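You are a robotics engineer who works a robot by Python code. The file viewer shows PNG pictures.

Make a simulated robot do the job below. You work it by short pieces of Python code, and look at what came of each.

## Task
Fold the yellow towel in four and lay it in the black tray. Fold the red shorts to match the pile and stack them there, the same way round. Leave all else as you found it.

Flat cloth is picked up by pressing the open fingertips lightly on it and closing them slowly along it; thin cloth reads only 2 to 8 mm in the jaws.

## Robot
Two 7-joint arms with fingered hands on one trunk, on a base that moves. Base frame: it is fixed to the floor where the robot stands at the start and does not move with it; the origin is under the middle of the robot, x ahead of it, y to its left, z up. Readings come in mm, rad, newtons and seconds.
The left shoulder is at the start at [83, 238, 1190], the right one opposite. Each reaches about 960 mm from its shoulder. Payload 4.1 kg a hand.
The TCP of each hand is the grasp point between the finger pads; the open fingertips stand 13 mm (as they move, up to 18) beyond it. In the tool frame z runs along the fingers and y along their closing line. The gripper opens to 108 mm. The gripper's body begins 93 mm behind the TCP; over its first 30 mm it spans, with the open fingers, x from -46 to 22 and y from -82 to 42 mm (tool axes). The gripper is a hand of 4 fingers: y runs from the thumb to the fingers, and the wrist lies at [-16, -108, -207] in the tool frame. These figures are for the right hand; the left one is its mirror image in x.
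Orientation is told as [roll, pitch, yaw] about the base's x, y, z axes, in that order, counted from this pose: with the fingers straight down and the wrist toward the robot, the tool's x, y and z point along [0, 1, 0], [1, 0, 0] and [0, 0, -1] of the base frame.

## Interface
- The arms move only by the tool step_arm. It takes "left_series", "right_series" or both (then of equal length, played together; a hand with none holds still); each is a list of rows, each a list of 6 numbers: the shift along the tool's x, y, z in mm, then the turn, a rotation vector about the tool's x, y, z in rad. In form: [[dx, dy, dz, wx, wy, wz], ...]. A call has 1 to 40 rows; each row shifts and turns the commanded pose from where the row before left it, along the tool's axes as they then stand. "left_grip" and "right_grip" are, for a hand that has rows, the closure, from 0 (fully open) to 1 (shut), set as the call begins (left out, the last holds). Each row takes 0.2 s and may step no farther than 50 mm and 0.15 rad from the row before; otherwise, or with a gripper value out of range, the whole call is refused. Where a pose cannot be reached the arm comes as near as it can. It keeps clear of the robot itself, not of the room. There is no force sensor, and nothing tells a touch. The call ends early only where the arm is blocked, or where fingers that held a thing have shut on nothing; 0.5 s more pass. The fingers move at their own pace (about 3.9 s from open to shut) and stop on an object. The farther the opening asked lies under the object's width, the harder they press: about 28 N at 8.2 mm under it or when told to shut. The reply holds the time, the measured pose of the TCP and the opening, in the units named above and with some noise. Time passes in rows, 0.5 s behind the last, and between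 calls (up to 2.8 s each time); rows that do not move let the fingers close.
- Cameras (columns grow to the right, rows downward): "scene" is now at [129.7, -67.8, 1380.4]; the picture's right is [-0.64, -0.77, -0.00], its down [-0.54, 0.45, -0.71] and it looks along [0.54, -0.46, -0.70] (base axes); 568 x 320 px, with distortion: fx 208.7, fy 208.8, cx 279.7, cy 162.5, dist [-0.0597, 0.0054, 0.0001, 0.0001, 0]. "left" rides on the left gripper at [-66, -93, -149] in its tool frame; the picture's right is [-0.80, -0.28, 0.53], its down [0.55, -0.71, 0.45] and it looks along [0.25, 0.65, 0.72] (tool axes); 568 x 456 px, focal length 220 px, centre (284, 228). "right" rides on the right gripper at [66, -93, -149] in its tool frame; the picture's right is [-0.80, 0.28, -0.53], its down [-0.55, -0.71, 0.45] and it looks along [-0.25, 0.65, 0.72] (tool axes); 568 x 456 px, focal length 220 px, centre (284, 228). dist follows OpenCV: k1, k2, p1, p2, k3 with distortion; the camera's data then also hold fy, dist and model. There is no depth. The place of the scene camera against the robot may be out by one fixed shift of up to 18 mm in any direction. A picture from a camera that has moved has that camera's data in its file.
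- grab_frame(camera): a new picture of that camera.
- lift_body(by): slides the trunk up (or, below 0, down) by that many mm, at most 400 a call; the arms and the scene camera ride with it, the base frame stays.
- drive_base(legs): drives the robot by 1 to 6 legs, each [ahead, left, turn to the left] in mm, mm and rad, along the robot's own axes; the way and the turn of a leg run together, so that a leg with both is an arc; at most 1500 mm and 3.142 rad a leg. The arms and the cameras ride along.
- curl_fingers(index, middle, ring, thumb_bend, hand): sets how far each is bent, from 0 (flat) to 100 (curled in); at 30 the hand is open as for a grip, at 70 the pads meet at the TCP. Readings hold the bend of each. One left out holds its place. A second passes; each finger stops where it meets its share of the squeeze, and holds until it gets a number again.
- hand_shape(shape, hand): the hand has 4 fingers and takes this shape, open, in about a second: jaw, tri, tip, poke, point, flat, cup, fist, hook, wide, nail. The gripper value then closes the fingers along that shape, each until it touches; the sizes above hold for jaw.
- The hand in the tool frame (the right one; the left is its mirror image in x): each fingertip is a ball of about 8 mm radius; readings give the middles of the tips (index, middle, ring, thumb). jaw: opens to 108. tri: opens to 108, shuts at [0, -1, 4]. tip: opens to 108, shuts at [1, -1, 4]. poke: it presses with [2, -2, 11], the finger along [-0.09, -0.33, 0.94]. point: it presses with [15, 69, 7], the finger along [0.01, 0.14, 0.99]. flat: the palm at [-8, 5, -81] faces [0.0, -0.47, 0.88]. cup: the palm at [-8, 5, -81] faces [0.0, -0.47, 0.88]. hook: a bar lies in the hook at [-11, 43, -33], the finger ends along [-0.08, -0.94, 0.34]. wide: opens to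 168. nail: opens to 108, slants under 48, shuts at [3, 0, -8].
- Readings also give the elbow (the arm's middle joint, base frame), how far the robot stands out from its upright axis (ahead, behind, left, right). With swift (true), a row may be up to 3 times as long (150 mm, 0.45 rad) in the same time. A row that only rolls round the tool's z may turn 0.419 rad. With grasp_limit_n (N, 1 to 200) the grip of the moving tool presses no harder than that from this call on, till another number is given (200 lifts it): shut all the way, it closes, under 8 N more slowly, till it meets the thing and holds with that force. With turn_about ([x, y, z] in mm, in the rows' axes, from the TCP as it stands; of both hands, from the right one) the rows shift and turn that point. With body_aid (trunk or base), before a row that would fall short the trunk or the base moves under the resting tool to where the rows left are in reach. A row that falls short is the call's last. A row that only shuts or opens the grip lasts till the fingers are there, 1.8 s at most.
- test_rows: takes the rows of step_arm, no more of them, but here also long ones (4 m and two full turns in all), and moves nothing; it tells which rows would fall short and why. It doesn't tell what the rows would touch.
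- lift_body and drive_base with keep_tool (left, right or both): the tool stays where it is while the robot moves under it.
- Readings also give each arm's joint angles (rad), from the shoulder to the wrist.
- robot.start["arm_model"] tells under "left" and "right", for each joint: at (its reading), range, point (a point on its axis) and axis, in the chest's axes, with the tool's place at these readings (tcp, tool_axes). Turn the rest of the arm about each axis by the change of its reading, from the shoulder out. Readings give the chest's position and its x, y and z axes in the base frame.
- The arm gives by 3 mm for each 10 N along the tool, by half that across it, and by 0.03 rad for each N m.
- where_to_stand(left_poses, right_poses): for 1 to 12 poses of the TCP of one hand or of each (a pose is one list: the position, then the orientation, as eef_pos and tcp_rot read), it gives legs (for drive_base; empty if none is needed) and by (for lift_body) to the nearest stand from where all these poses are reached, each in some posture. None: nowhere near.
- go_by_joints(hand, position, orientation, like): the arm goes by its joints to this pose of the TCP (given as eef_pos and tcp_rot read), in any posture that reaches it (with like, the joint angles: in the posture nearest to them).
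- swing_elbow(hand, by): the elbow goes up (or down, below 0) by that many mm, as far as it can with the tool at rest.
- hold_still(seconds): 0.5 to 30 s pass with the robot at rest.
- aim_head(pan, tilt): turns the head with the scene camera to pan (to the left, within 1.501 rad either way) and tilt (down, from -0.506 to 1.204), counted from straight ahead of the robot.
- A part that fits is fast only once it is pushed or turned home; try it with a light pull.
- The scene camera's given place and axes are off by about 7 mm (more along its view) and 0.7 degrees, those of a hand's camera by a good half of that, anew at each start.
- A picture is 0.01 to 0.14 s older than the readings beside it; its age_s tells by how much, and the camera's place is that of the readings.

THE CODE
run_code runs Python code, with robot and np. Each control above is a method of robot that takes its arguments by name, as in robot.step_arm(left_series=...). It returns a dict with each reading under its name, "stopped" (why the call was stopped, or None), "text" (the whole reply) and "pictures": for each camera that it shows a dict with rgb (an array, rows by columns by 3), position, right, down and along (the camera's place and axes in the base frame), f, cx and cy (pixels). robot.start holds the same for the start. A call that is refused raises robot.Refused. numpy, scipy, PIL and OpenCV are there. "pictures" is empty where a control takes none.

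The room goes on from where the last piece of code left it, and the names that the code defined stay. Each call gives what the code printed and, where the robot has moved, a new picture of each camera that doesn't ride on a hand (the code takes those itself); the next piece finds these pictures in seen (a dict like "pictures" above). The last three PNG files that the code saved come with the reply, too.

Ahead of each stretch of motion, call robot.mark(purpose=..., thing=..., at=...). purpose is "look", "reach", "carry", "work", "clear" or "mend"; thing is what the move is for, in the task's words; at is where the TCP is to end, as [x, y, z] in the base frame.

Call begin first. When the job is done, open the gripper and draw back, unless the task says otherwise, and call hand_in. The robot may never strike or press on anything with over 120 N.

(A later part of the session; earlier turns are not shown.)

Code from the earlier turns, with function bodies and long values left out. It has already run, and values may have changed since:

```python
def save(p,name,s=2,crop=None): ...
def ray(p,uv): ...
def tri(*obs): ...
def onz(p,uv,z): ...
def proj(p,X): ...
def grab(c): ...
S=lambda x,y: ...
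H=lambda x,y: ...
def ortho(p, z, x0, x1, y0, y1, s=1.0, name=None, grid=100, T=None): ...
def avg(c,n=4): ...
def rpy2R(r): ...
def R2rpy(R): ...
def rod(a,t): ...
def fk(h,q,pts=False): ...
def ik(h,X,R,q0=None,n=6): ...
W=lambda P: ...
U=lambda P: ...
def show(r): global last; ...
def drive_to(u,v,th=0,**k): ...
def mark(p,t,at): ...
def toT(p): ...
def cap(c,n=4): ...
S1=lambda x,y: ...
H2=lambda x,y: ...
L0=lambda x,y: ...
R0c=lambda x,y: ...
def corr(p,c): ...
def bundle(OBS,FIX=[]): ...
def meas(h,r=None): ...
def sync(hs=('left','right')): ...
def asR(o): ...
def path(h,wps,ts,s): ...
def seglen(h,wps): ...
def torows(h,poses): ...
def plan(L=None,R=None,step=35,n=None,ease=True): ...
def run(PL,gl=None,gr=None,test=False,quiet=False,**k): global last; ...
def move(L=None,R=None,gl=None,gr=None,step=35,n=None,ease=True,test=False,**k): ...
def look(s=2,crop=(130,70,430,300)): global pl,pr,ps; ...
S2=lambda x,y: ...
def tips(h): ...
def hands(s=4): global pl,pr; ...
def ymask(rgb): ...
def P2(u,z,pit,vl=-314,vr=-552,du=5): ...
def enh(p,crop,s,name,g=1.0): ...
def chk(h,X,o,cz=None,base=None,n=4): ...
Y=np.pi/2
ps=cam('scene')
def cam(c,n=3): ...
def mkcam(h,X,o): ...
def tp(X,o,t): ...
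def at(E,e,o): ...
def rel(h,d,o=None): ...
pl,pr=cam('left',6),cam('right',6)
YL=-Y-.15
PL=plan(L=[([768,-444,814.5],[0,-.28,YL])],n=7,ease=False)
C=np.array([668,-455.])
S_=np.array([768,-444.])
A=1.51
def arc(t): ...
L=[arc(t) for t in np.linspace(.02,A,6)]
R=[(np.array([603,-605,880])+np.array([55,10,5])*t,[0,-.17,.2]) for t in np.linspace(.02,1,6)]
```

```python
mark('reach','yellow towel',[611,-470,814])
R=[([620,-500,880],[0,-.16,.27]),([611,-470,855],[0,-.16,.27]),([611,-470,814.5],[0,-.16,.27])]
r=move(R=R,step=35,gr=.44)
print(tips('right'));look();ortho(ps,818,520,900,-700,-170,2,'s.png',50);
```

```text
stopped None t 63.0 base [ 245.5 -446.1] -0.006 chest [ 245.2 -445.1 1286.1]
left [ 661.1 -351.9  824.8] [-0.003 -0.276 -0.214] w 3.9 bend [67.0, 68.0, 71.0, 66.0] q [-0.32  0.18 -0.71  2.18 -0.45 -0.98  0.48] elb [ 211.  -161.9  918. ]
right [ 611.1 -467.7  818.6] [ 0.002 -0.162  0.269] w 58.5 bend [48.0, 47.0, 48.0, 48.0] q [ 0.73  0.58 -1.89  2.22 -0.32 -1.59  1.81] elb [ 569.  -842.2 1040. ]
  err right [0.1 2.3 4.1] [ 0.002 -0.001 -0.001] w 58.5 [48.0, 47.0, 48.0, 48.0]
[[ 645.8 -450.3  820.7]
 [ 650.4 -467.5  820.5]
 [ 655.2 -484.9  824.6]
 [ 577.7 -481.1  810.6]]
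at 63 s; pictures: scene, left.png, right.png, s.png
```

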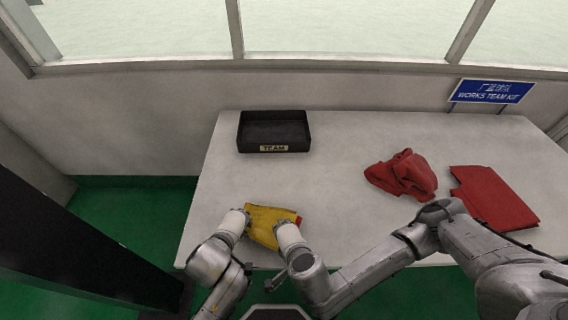

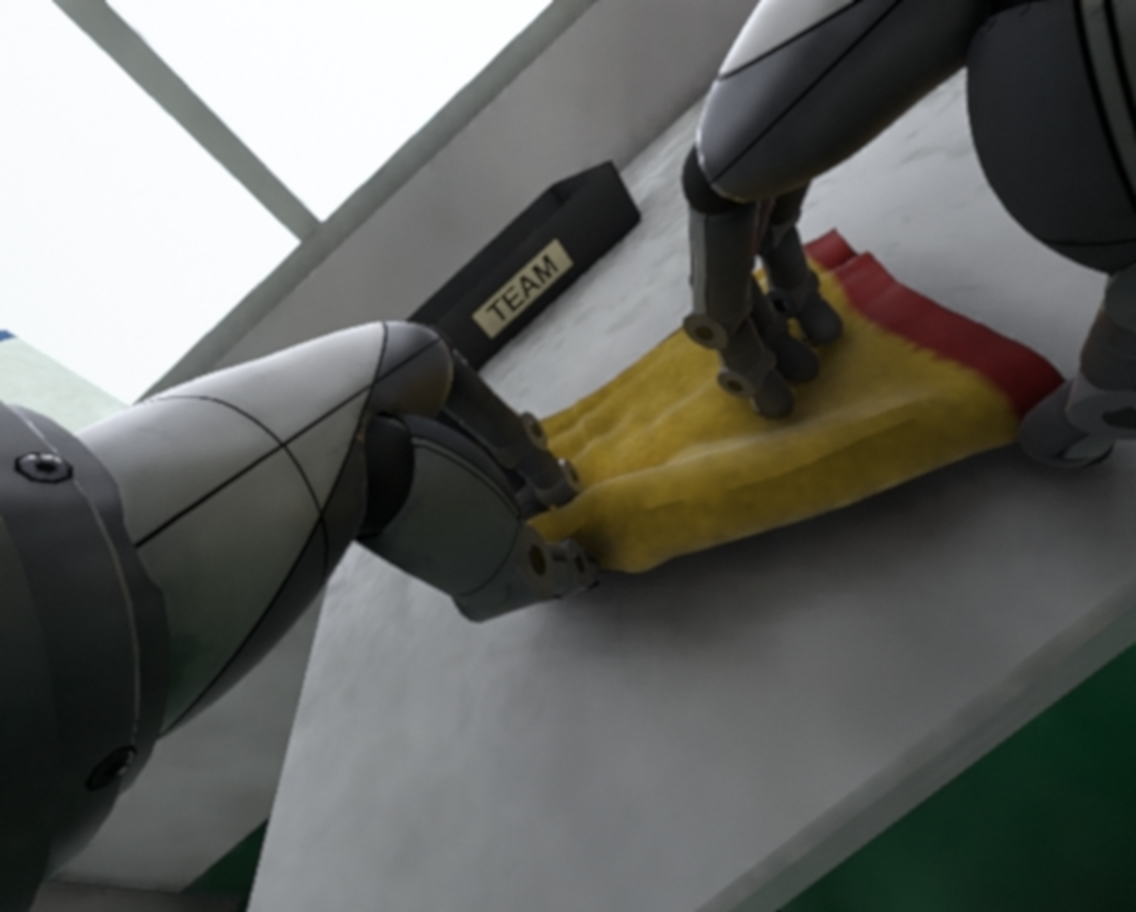

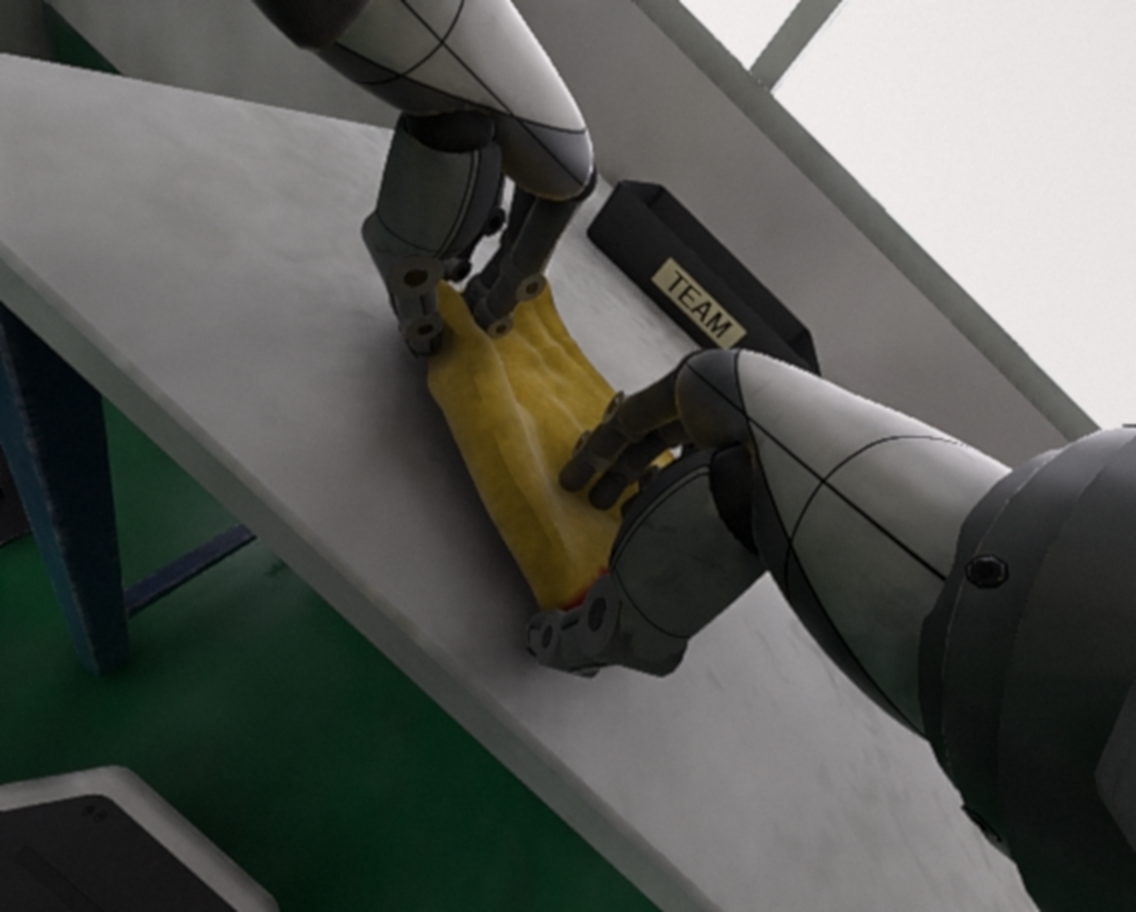

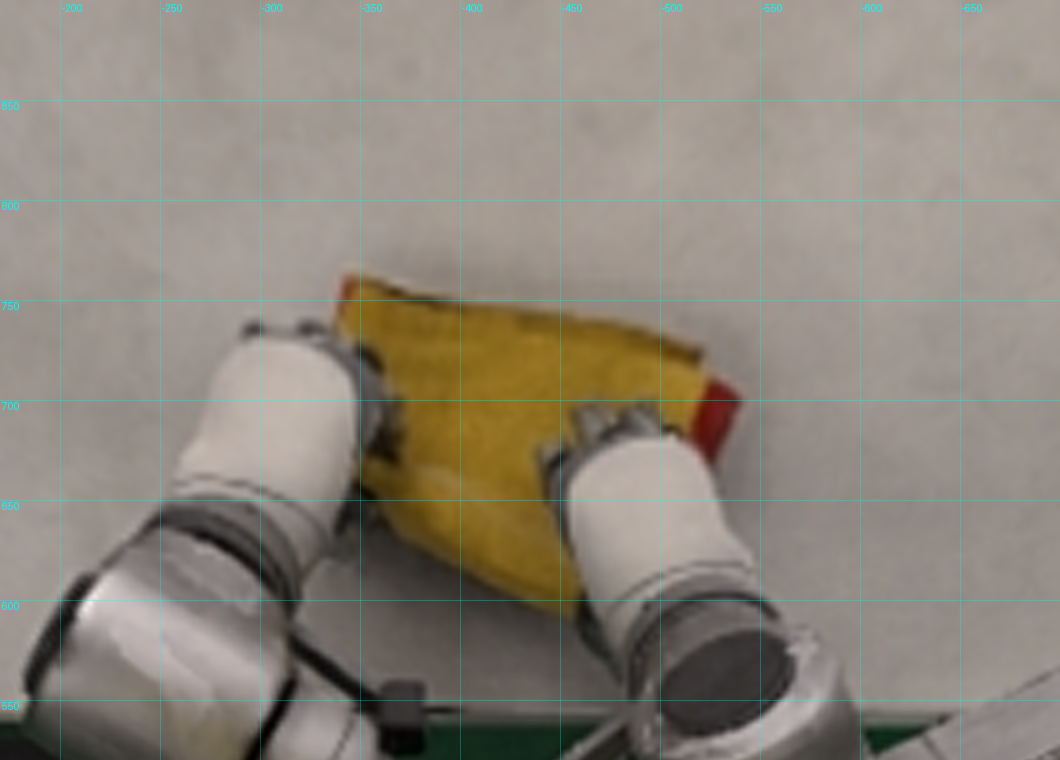

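```python
PL=plan(R=[([619,-467,815],[0,-.27,.27])],n=8,ease=False)
for h in PL: PL[h]+= [PL[h][-1]]*4
r=run(PL,gr=1,quiet=True,grasp_limit_n=14)
print(tips('right'));look();ortho(ps,818,520,900,-700,-170,2,'s.png',50);
```

```text
err right [1.9 3.2 4.5] [ 0.    -0.007  0.003] w 14.4 [66.0, 66.0, 68.0, 63.0]
[[ 629.6 -451.8  819.7]
 [ 636.3 -469.1  819.1]
 [ 636.6 -488.2  820.3]
 [ 606.7 -468.3  813.4]]
at 66 s; pictures: scene, left.png, right.png, s.png
```

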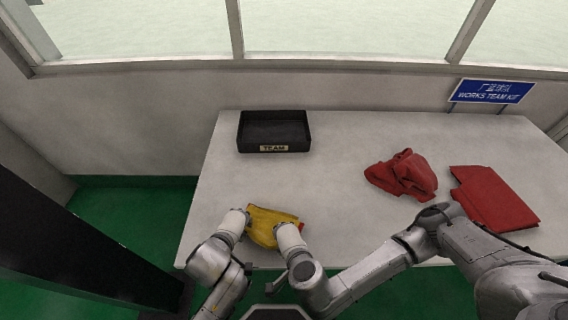

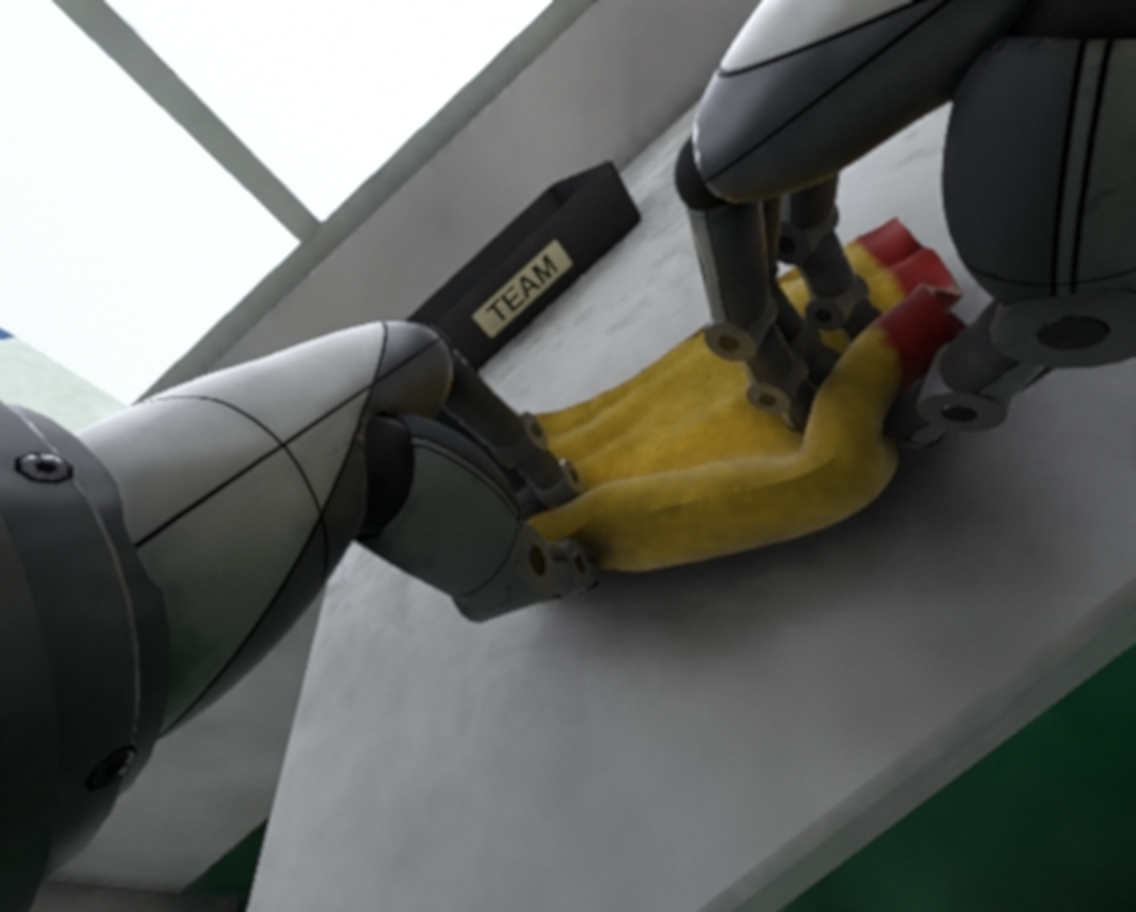

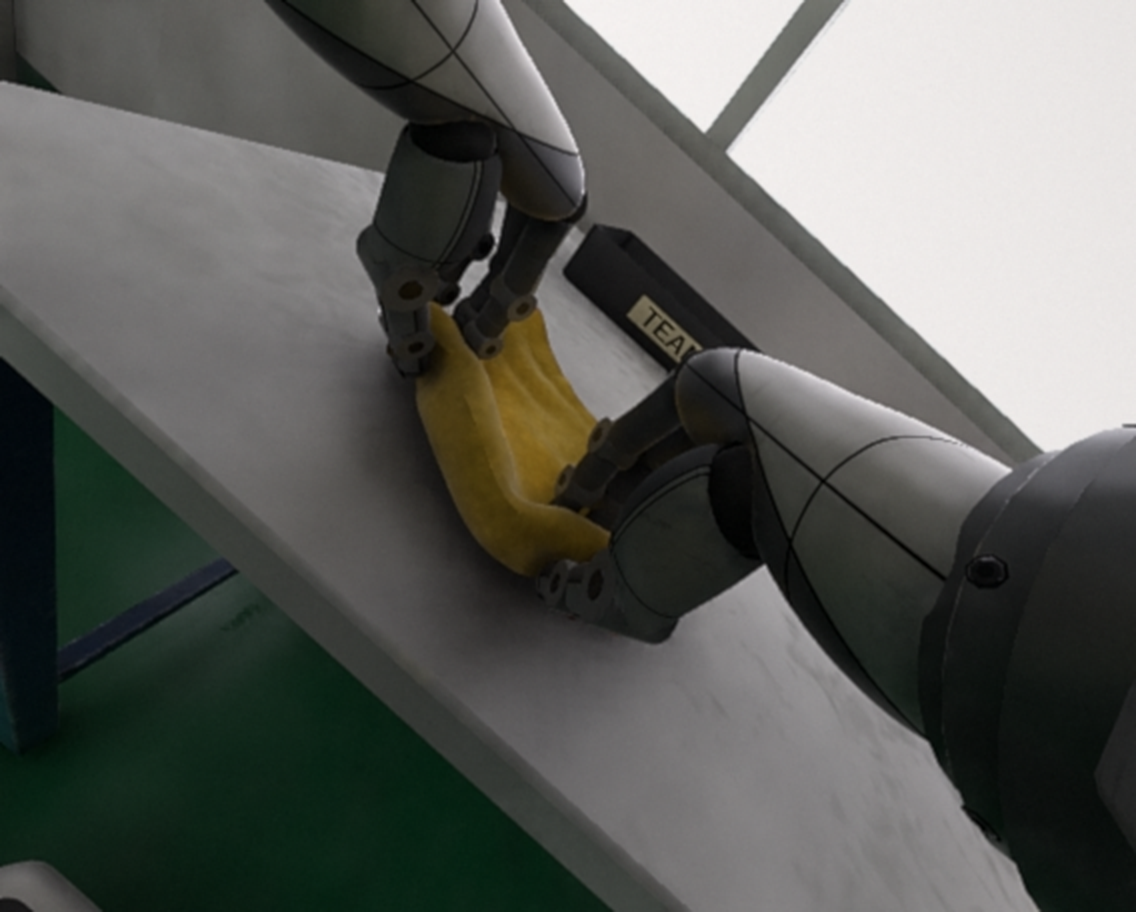

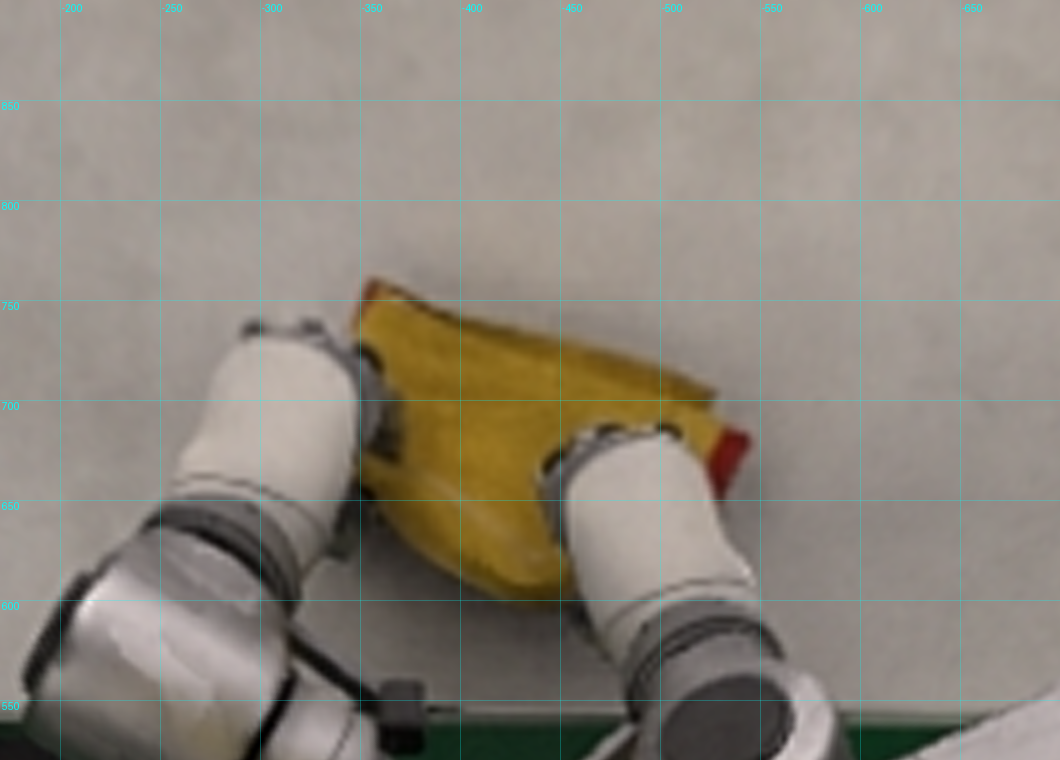

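```python
def PP(K): return dict(L=[([u,-365,z],[0,p,-.15]) for u,z,p in K],R=[([u,-495,z],[0,p,.35]) for u,z,p in K])
move(**PP([(690,900,-.35),(800,995,-.45),(1100,1000,-.45),(1170,915,-.45),(1095,835,-.28)]),test=True)
mark('carry','yellow towel',[1095,-365,835])
P=PP([(715,930,-.4),(800,995,-.45),(900,1005,-.45)])
P['L']=[([670,-355,865],[0,-.32,-.19])]+P['L'];P['R']=[([642,-477,863],[0,-.32,.3])]+P['R']
r=move(**P,step=28)
look()
```

```text
every row is in reach
left fingertips at the last pose, as now bent (base frame): [[1057.0, -487.0, 833.0], [1063.0, -469.0, 835.0], [1060.0, -450.0, 836.0], [1036.0, -472.0, 828.0]]
right fingertips at the last pose, as now bent (base frame): [[1048.0, -593.0, 835.0], [1053.0, -611.0, 836.0], [1053.0, -630.0, 838.0], [1023.0, -608.0, 829.0]]
stopped None t 69.5 base [ 245.5 -446. ] -0.006 chest [ 249.  -445.  1285.2]
left [ 899.2 -363.5 1007.2] [-0.002 -0.447 -0.154] w 3.6 bend [66.0, 68.0, 71.0, 66.0] q [ 0.41  0.23 -0.58  2.03 -0.18 -1.3   0.64] elb [ 500.1 -147.6  951. ]
right [ 899.9 -491.8 1006.3] [ 0.005 -0.447  0.352] w 6.9 bend [66.0, 66.0, 70.0, 65.0] q [ 1.18  0.87 -1.62  2.03 -0.05 -1.02  1.75] elb [ 645.4 -890.5 1226. ]
  err left [-0.8  1.5  2.2] [-0.001  0.003 -0.004] w 3.6 [66.0, 68.0, 71.0, 66.0]
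  err right [-0.1  3.2  1.3] [0.003 0.004 0.005] w 6.9 [66.0, 66.0, 70.0, 65.0]
at 70 s; pictures: scene, s.png, left.png, right.png
```

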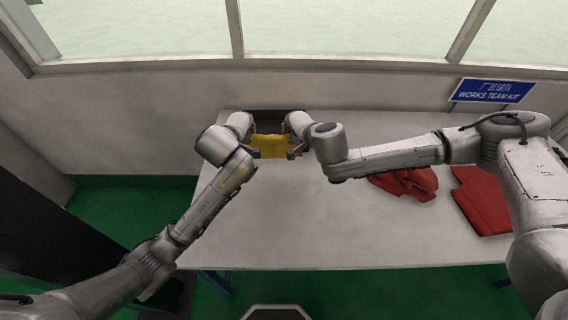

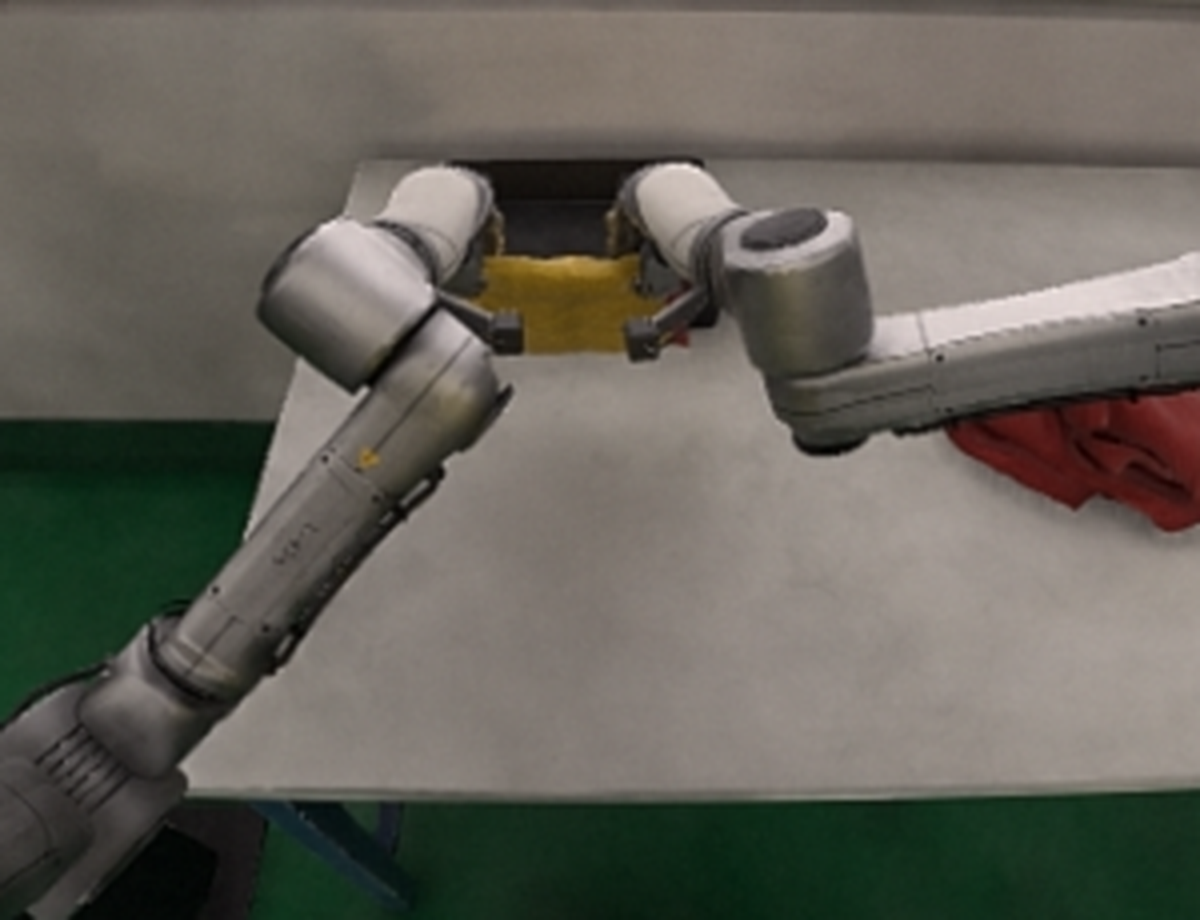

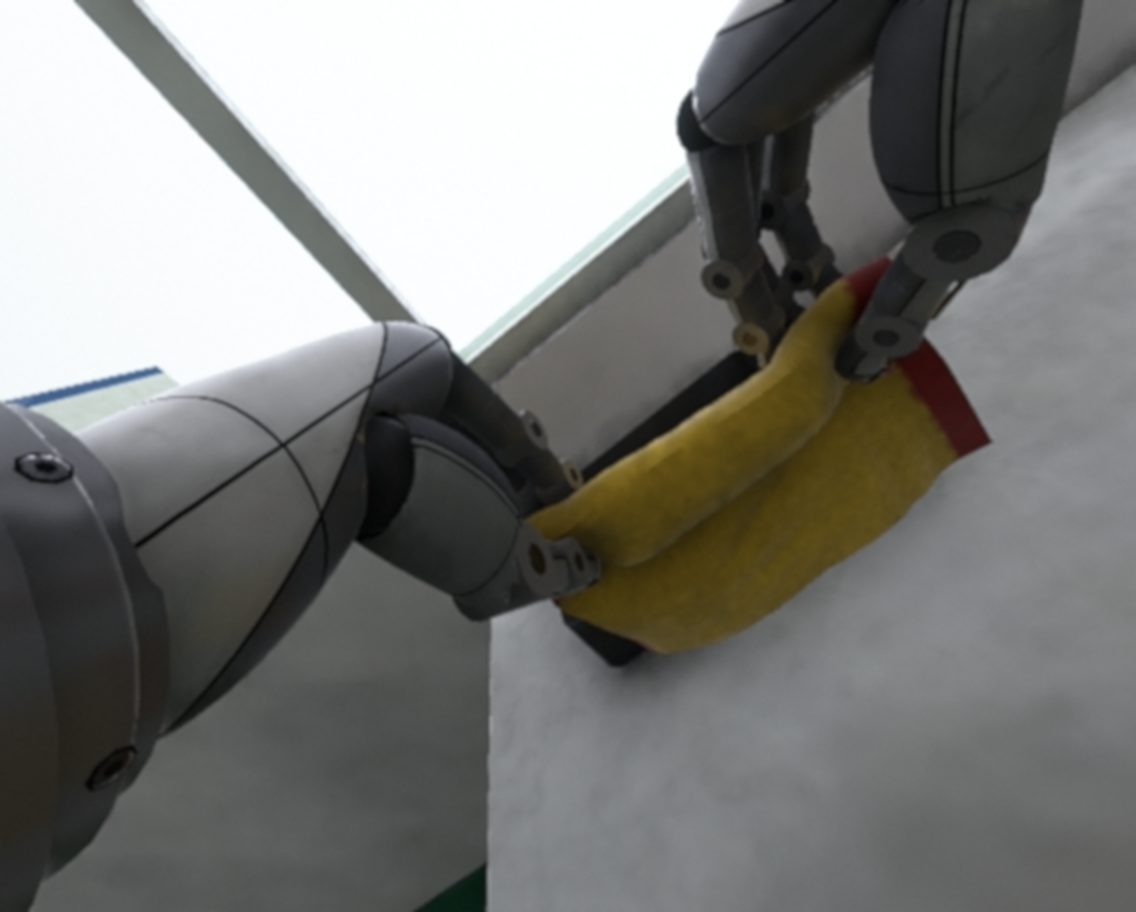

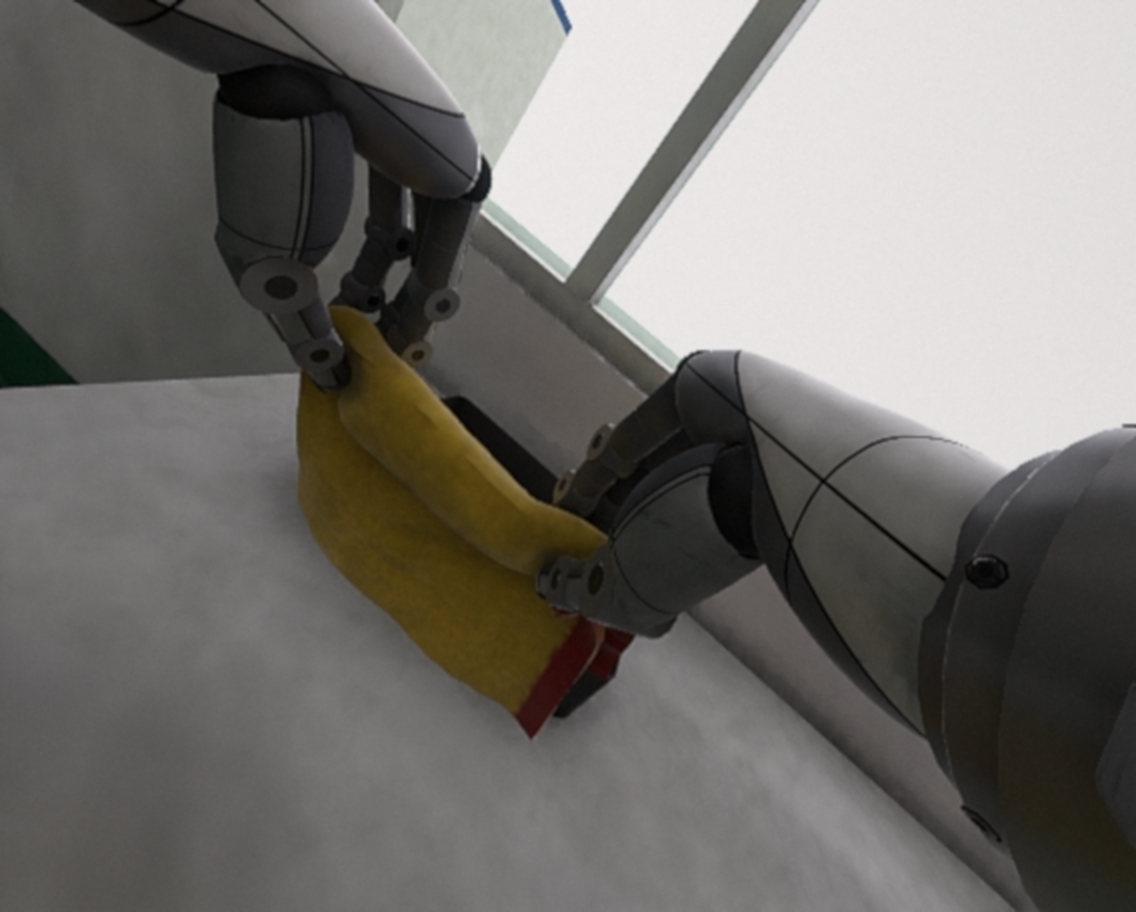

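```python
print('low right corner',tri((pl,H2(991,441)),(pr,H2(531,739)),(ps,S2(688,345))))
print('hem in',tri((pl,H2(958,458)),(pr,H2(514,713))))
print('low left',tri((pl,H2(665,654)),(pr,H2(300,500))))
for z in [900,920,940]: print(z,onz(pr,H2(610,680),z),onz(pr,H2(635,636),z),onz(ps,S2(570,352),z))
```

```text
low right corner (array([ 903.6, -546.5,  904.8]), [0.3, 1.9, 2.1])
hem in (array([ 904.2, -530.3,  906.7]), [0.2, 0.2])
low left (array([ 926.7, -352.7,  885.7]), [0.5, 0.5])
900 [ 984.1 -579.9  900. ] [1045.6 -589.7  900. ] [ 902.2 -438.6  900. ]
920 [ 959.1 -570.3  920. ] [1014.5 -579.1  920. ] [ 884.2 -439.2  920. ]
940 [ 934.1 -560.7  940. ] [ 983.5 -568.5  940. ] [ 866.2 -439.8  940. ]
at 70 s; pictures: none, as the robot has not moved
```

```python
P=PP([(1080,1005,-.45),(1160,975,-.42),(1178,918,-.38),(1148,897,-.33),(1118,870,-.25),(1102,846,-.18),(1098,831,-.14)])
move(**P,step=25,test=True)
```

```text
every row is in reach
left fingertips at the last pose, as now bent (base frame): [[1060.0, -487.0, 827.0], [1066.0, -469.0, 829.0], [1063.0, -451.0, 831.0], [1039.0, -472.0, 827.0]]
right fingertips at the last pose, as now bent (base frame): [[1050.0, -595.0, 829.0], [1055.0, -612.0, 829.0], [1054.0, -630.0, 832.0], [1027.0, -609.0, 827.0]]
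at 70 s; pictures: scene
```

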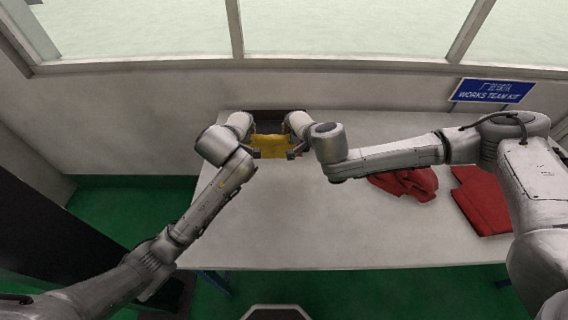

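```python
r=move(**P,step=22)
look();print(tips('left'),tips('right'))
```

```text
stopped None t 75.4 base [ 245.5 -446. ] -0.006 chest [ 249.9 -444.5 1284.9]
left [1098.4 -364.5  834.1] [-0.005 -0.148 -0.151] w 1.5 bend [66.0, 69.0, 71.0, 67.0] q [ 0.89  0.12 -0.59  0.77  0.2  -0.74  0.58] elb [ 638.1 -226.7 1061. ]
right [1101.9 -490.7  831.9] [ 0.005 -0.145  0.349] w 5.7 bend [69.0, 68.0, 71.0, 65.0] q [ 1.31  0.29 -2.04  0.76  0.87 -0.22  1.32] elb [ 699.  -682.8 1183. ]
  err left [0.4 0.5 3.1] [-0.006 -0.007 -0.001] w 1.5 [66.0, 69.0, 71.0, 67.0]
  err right [3.9 4.3 0.9] [ 0.006 -0.003 -0.001] w 5.7 [69.0, 68.0, 71.0, 65.0]
[[1106.7 -375.   829.1]
 [1109.1 -356.2  831.2]
 [1105.1 -338.1  833.9]
 [1084.8 -362.5  828.1]] [[1107.2 -479.8  829. ]
 [1114.9 -496.4  828.5]
 [1116.3 -514.7  833.1]
 [1087.6 -497.2  825.9]]
at 75 s; pictures: scene, s.png, left.png, right.png
```

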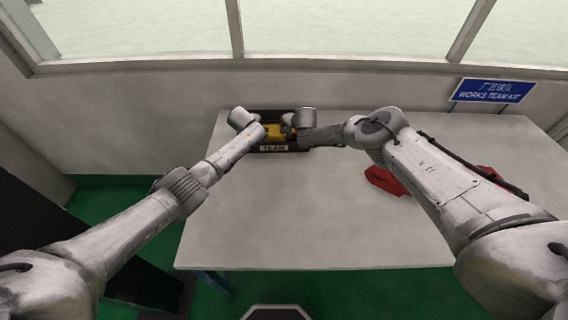

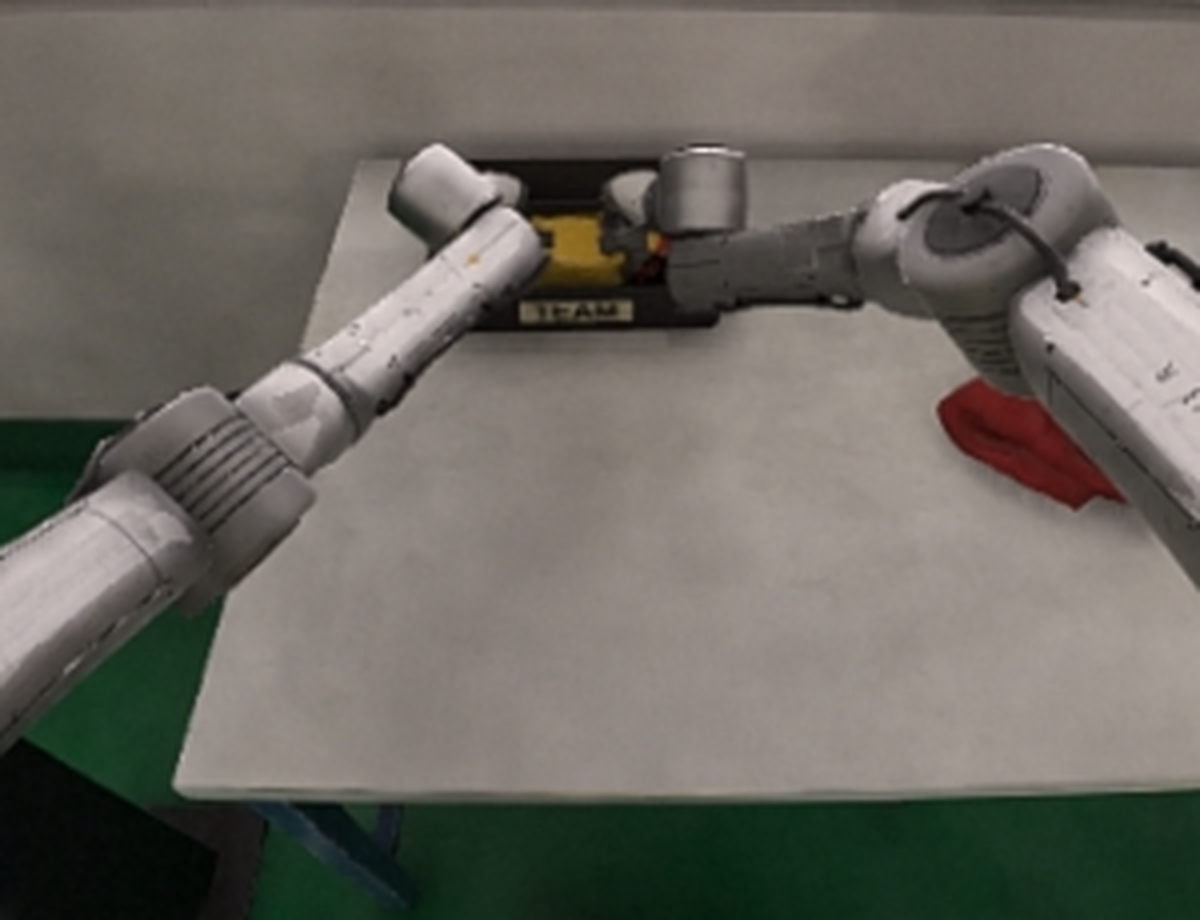

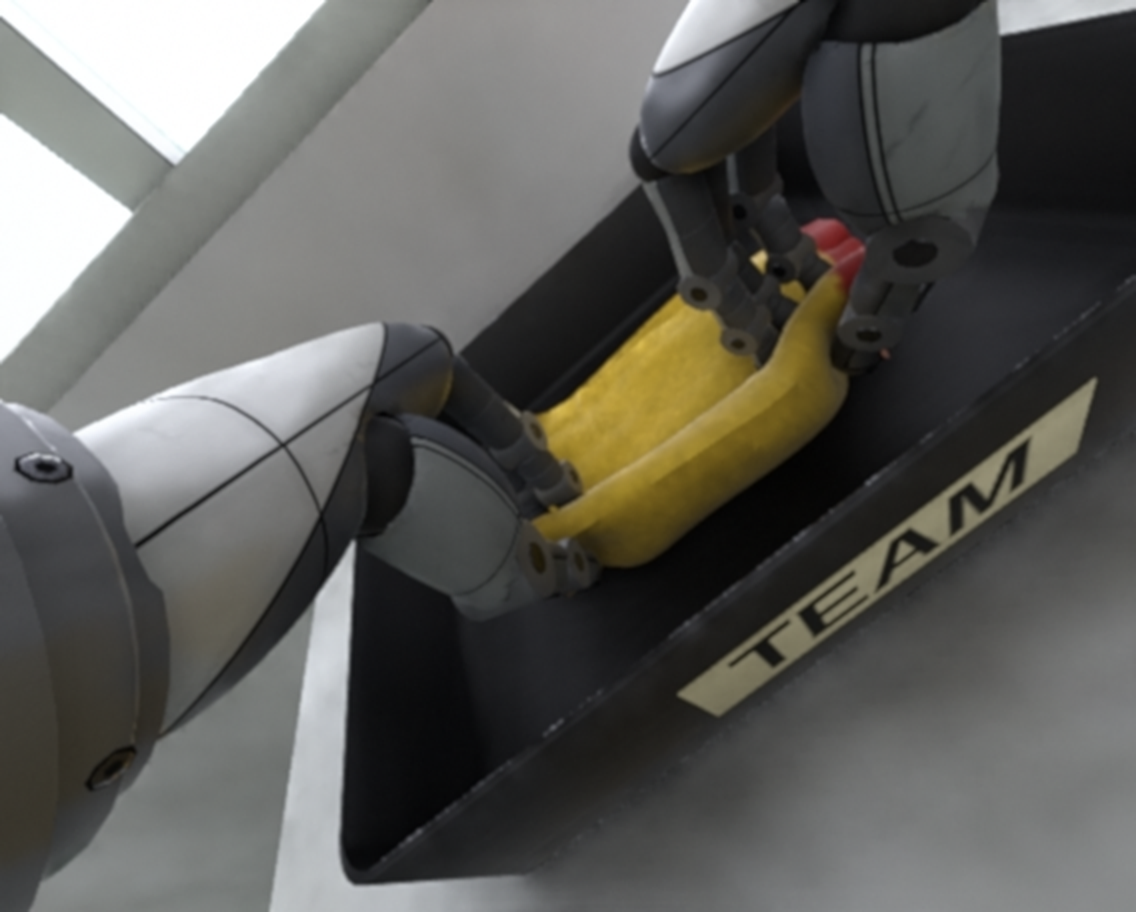

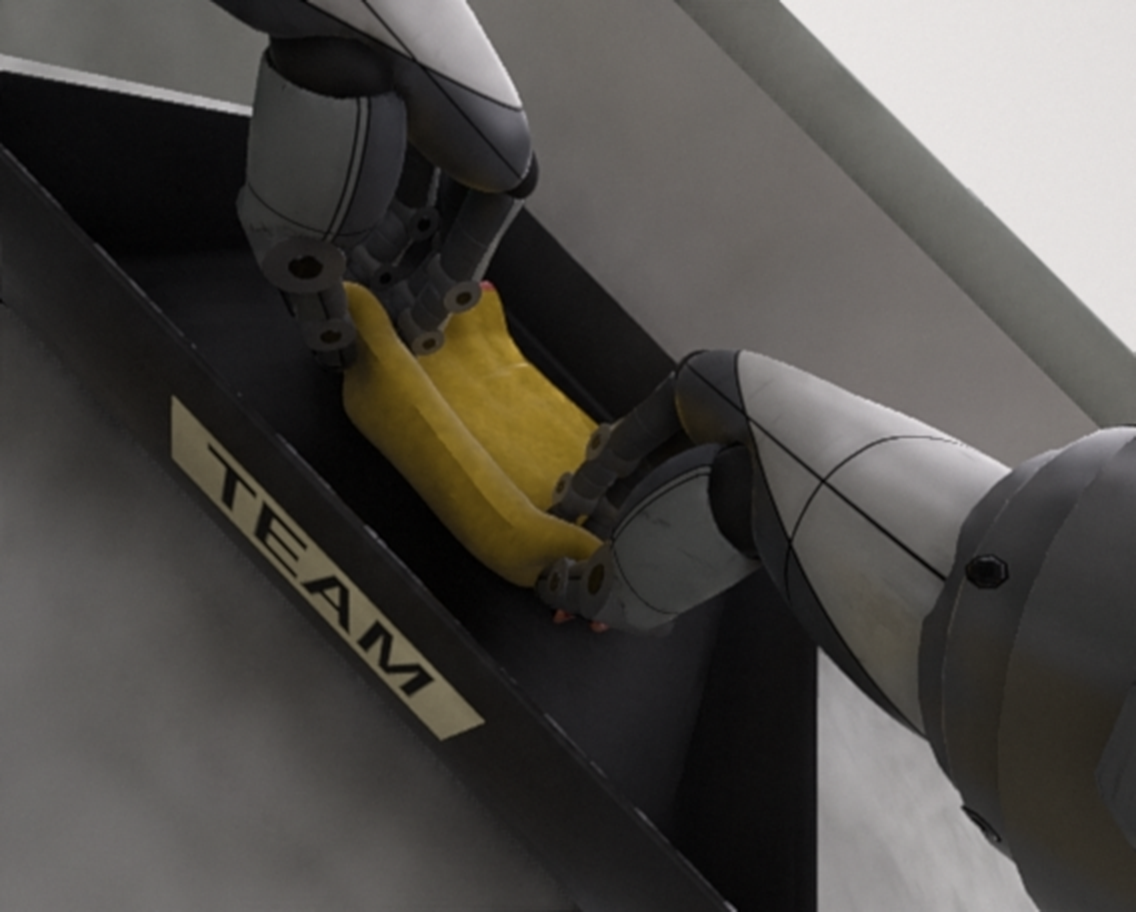

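```python
pl,pr,ps=cam('left',6),cam('right',6),cam('scene',8)
def sv(p,name,s,crop,gam=.7):
    q=dict(p);q['rgb']=(255*(p['rgb']/255.)**gam).astype(np.uint8);save(q,name,s,crop)
sv(pr,'right.png',9,(230,230,350,340));sv(pl,'left.png',9,(370,95,490,215));sv(ps,'s.png',12,(245,105,325,160))
print(tri((pl,H2(886,354)),(pr,H2(598,627))),tri((pl,H2(886,354)),(pr,H2(558,618))))
for z in [808,815]: print(onz(pr,H2(598,627),z),onz(pr,H2(558,618),z))
```

```text
(array([1122.2, -539.6,  772.5]), [6.6, 6.6]) (array([1085.3, -510.3,  811.6]), [0.0, 0.0])
[1101.  -529.3  808. ] [1087.9 -511.2  808. ]
[1095.2 -526.7  815. ] [1082.7 -509.4  815. ]
at 75 s; pictures: right.png, left.png, s.png
```

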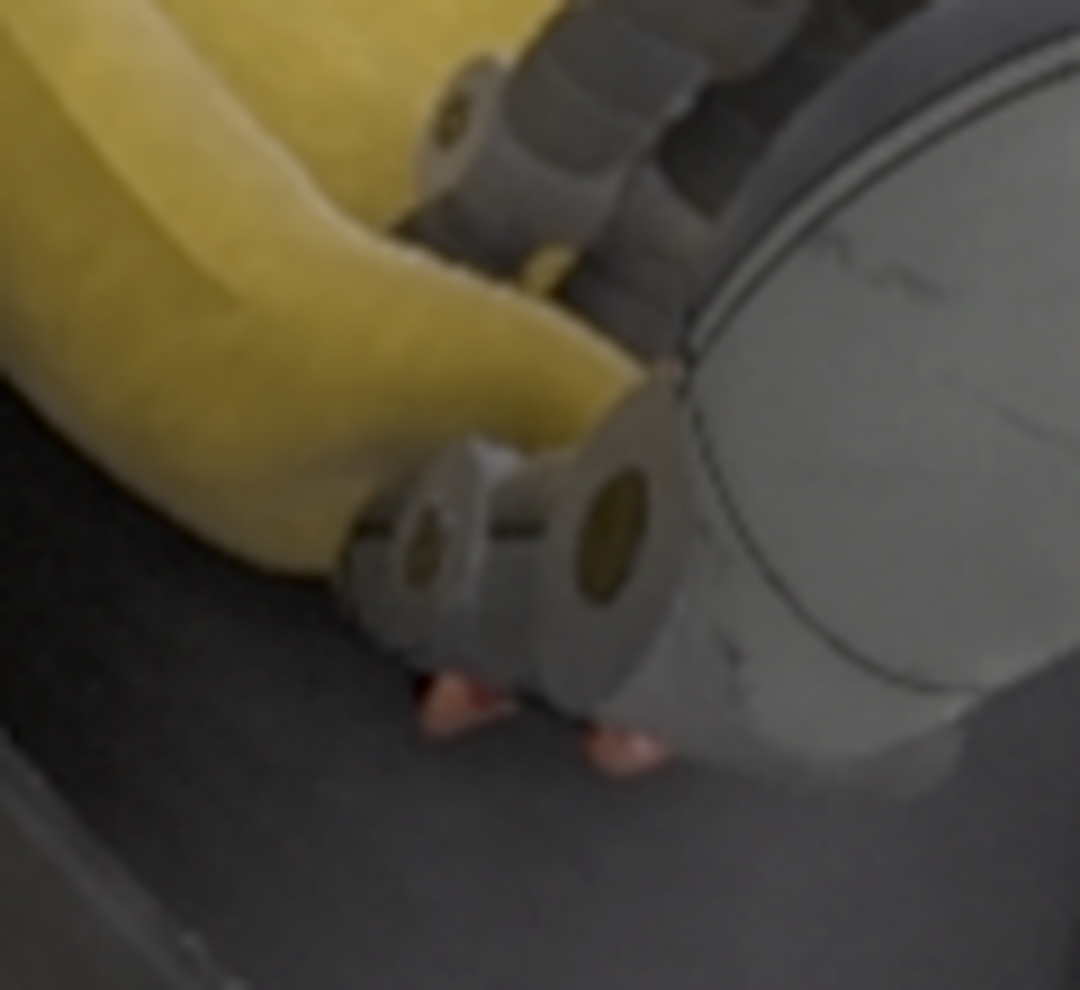

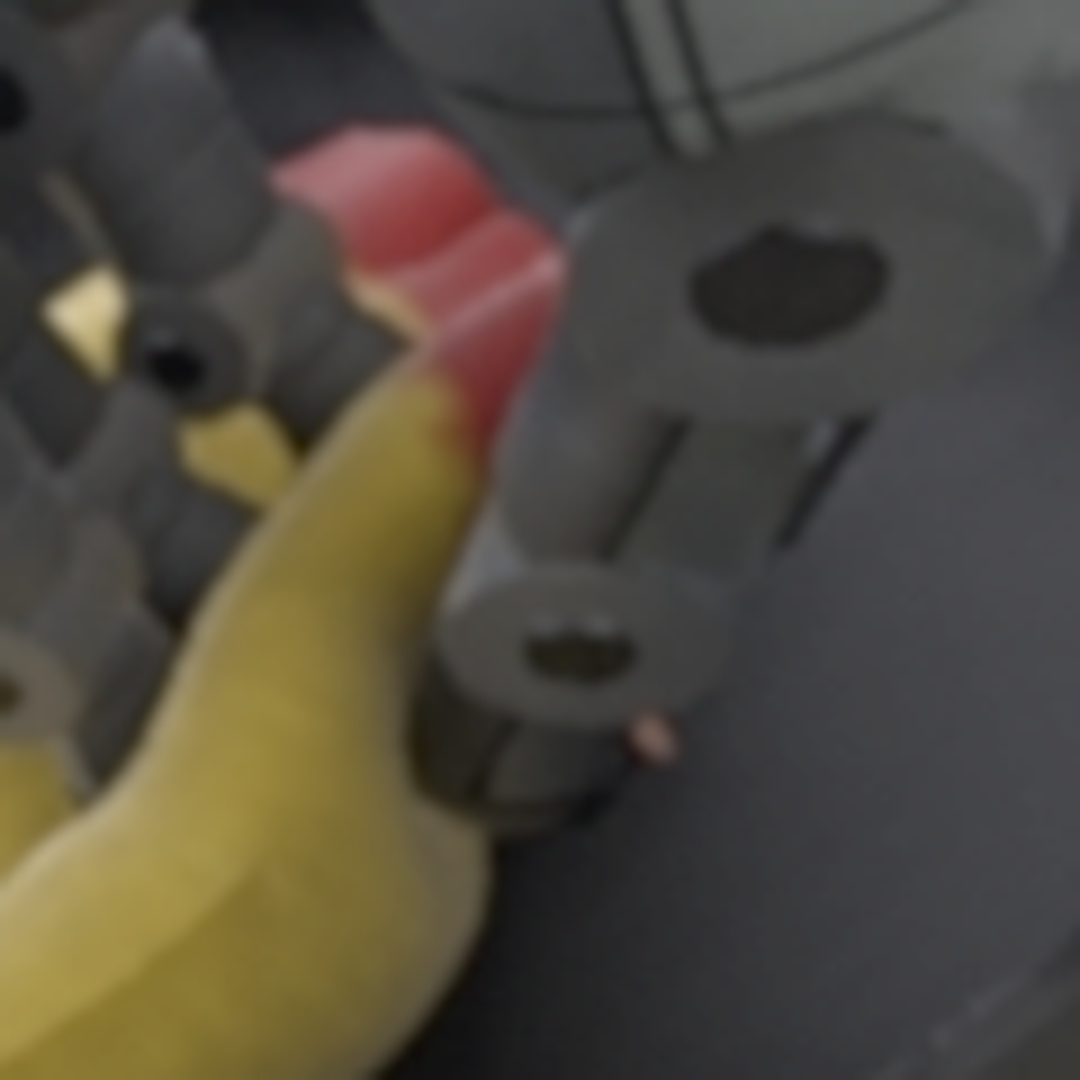

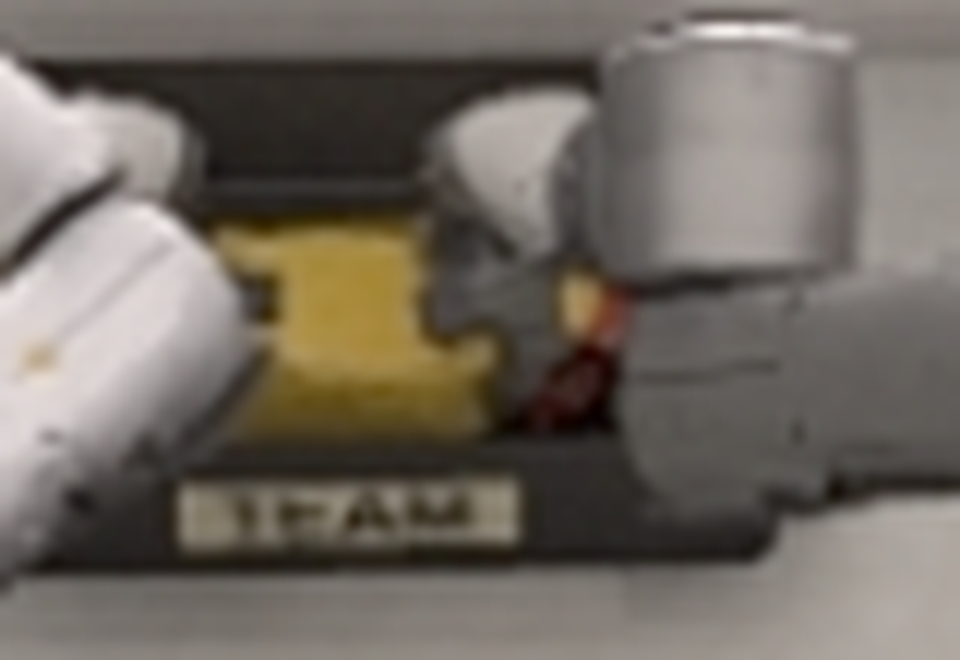

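```python
mark('clear','yellow towel',[1040,-340,960])
r=move(L=[rel('left',[0,0,6])],R=[rel('right',[-2,-2,6])],n=6,ease=False,gl=.6,gr=.6,quiet=True,grasp_limit_n=200)
r=move(L=[([1092,-362,880],[0,-.14,-.15]),([1060,-340,950],[0,-.1,-.1])],R=[([1090,-500,880],[0,-.14,.35]),([1060,-560,950],[0,-.1,.45])],step=30)
look();ortho(ps,825,950,1350,-700,-170,2,'s.png',50);
```

```text
err left [-1.4  1.6  1.4] [-0.002 -0.003 -0.001] w 43.8 [54.0, 54.0, 54.0, 54.0]
  err right [ 3.6  3.5 -0.3] [ 0.002 -0.    -0.001] w 43.5 [54.0, 54.0, 54.0, 54.0]
stopped None t 80.3 base [ 245.5 -446. ] -0.006 chest [ 250.6 -444.8 1285.1]
left [1058.3 -338.6  951.6] [ 0.    -0.099 -0.102] w 43.5 bend [54.0, 54.0, 54.0, 54.0] q [ 0.83  0.26 -0.52  1.3   0.24 -1.23  0.6 ] elb [ 631.2 -170.1 1056. ]
right [1060.1 -557.7  950.9] [-0.002 -0.098  0.453] w 43.2 bend [54.0, 54.0, 54.0, 54.0] q [ 1.56  0.67 -2.1   1.34  0.8  -0.25  1.37] elb [ 700.6 -793.3 1322. ]
  err left [-1.7  1.4  1.6] [ 0.     0.001 -0.001] w 43.5 [54.0, 54.0, 54.0, 54.0]
  err right [0.1 2.3 0.9] [-0.003  0.001  0.003] w 43.2 [54.0, 54.0, 54.0, 54.0]
at 80 s; pictures: scene, left.png, right.png, s.png
```

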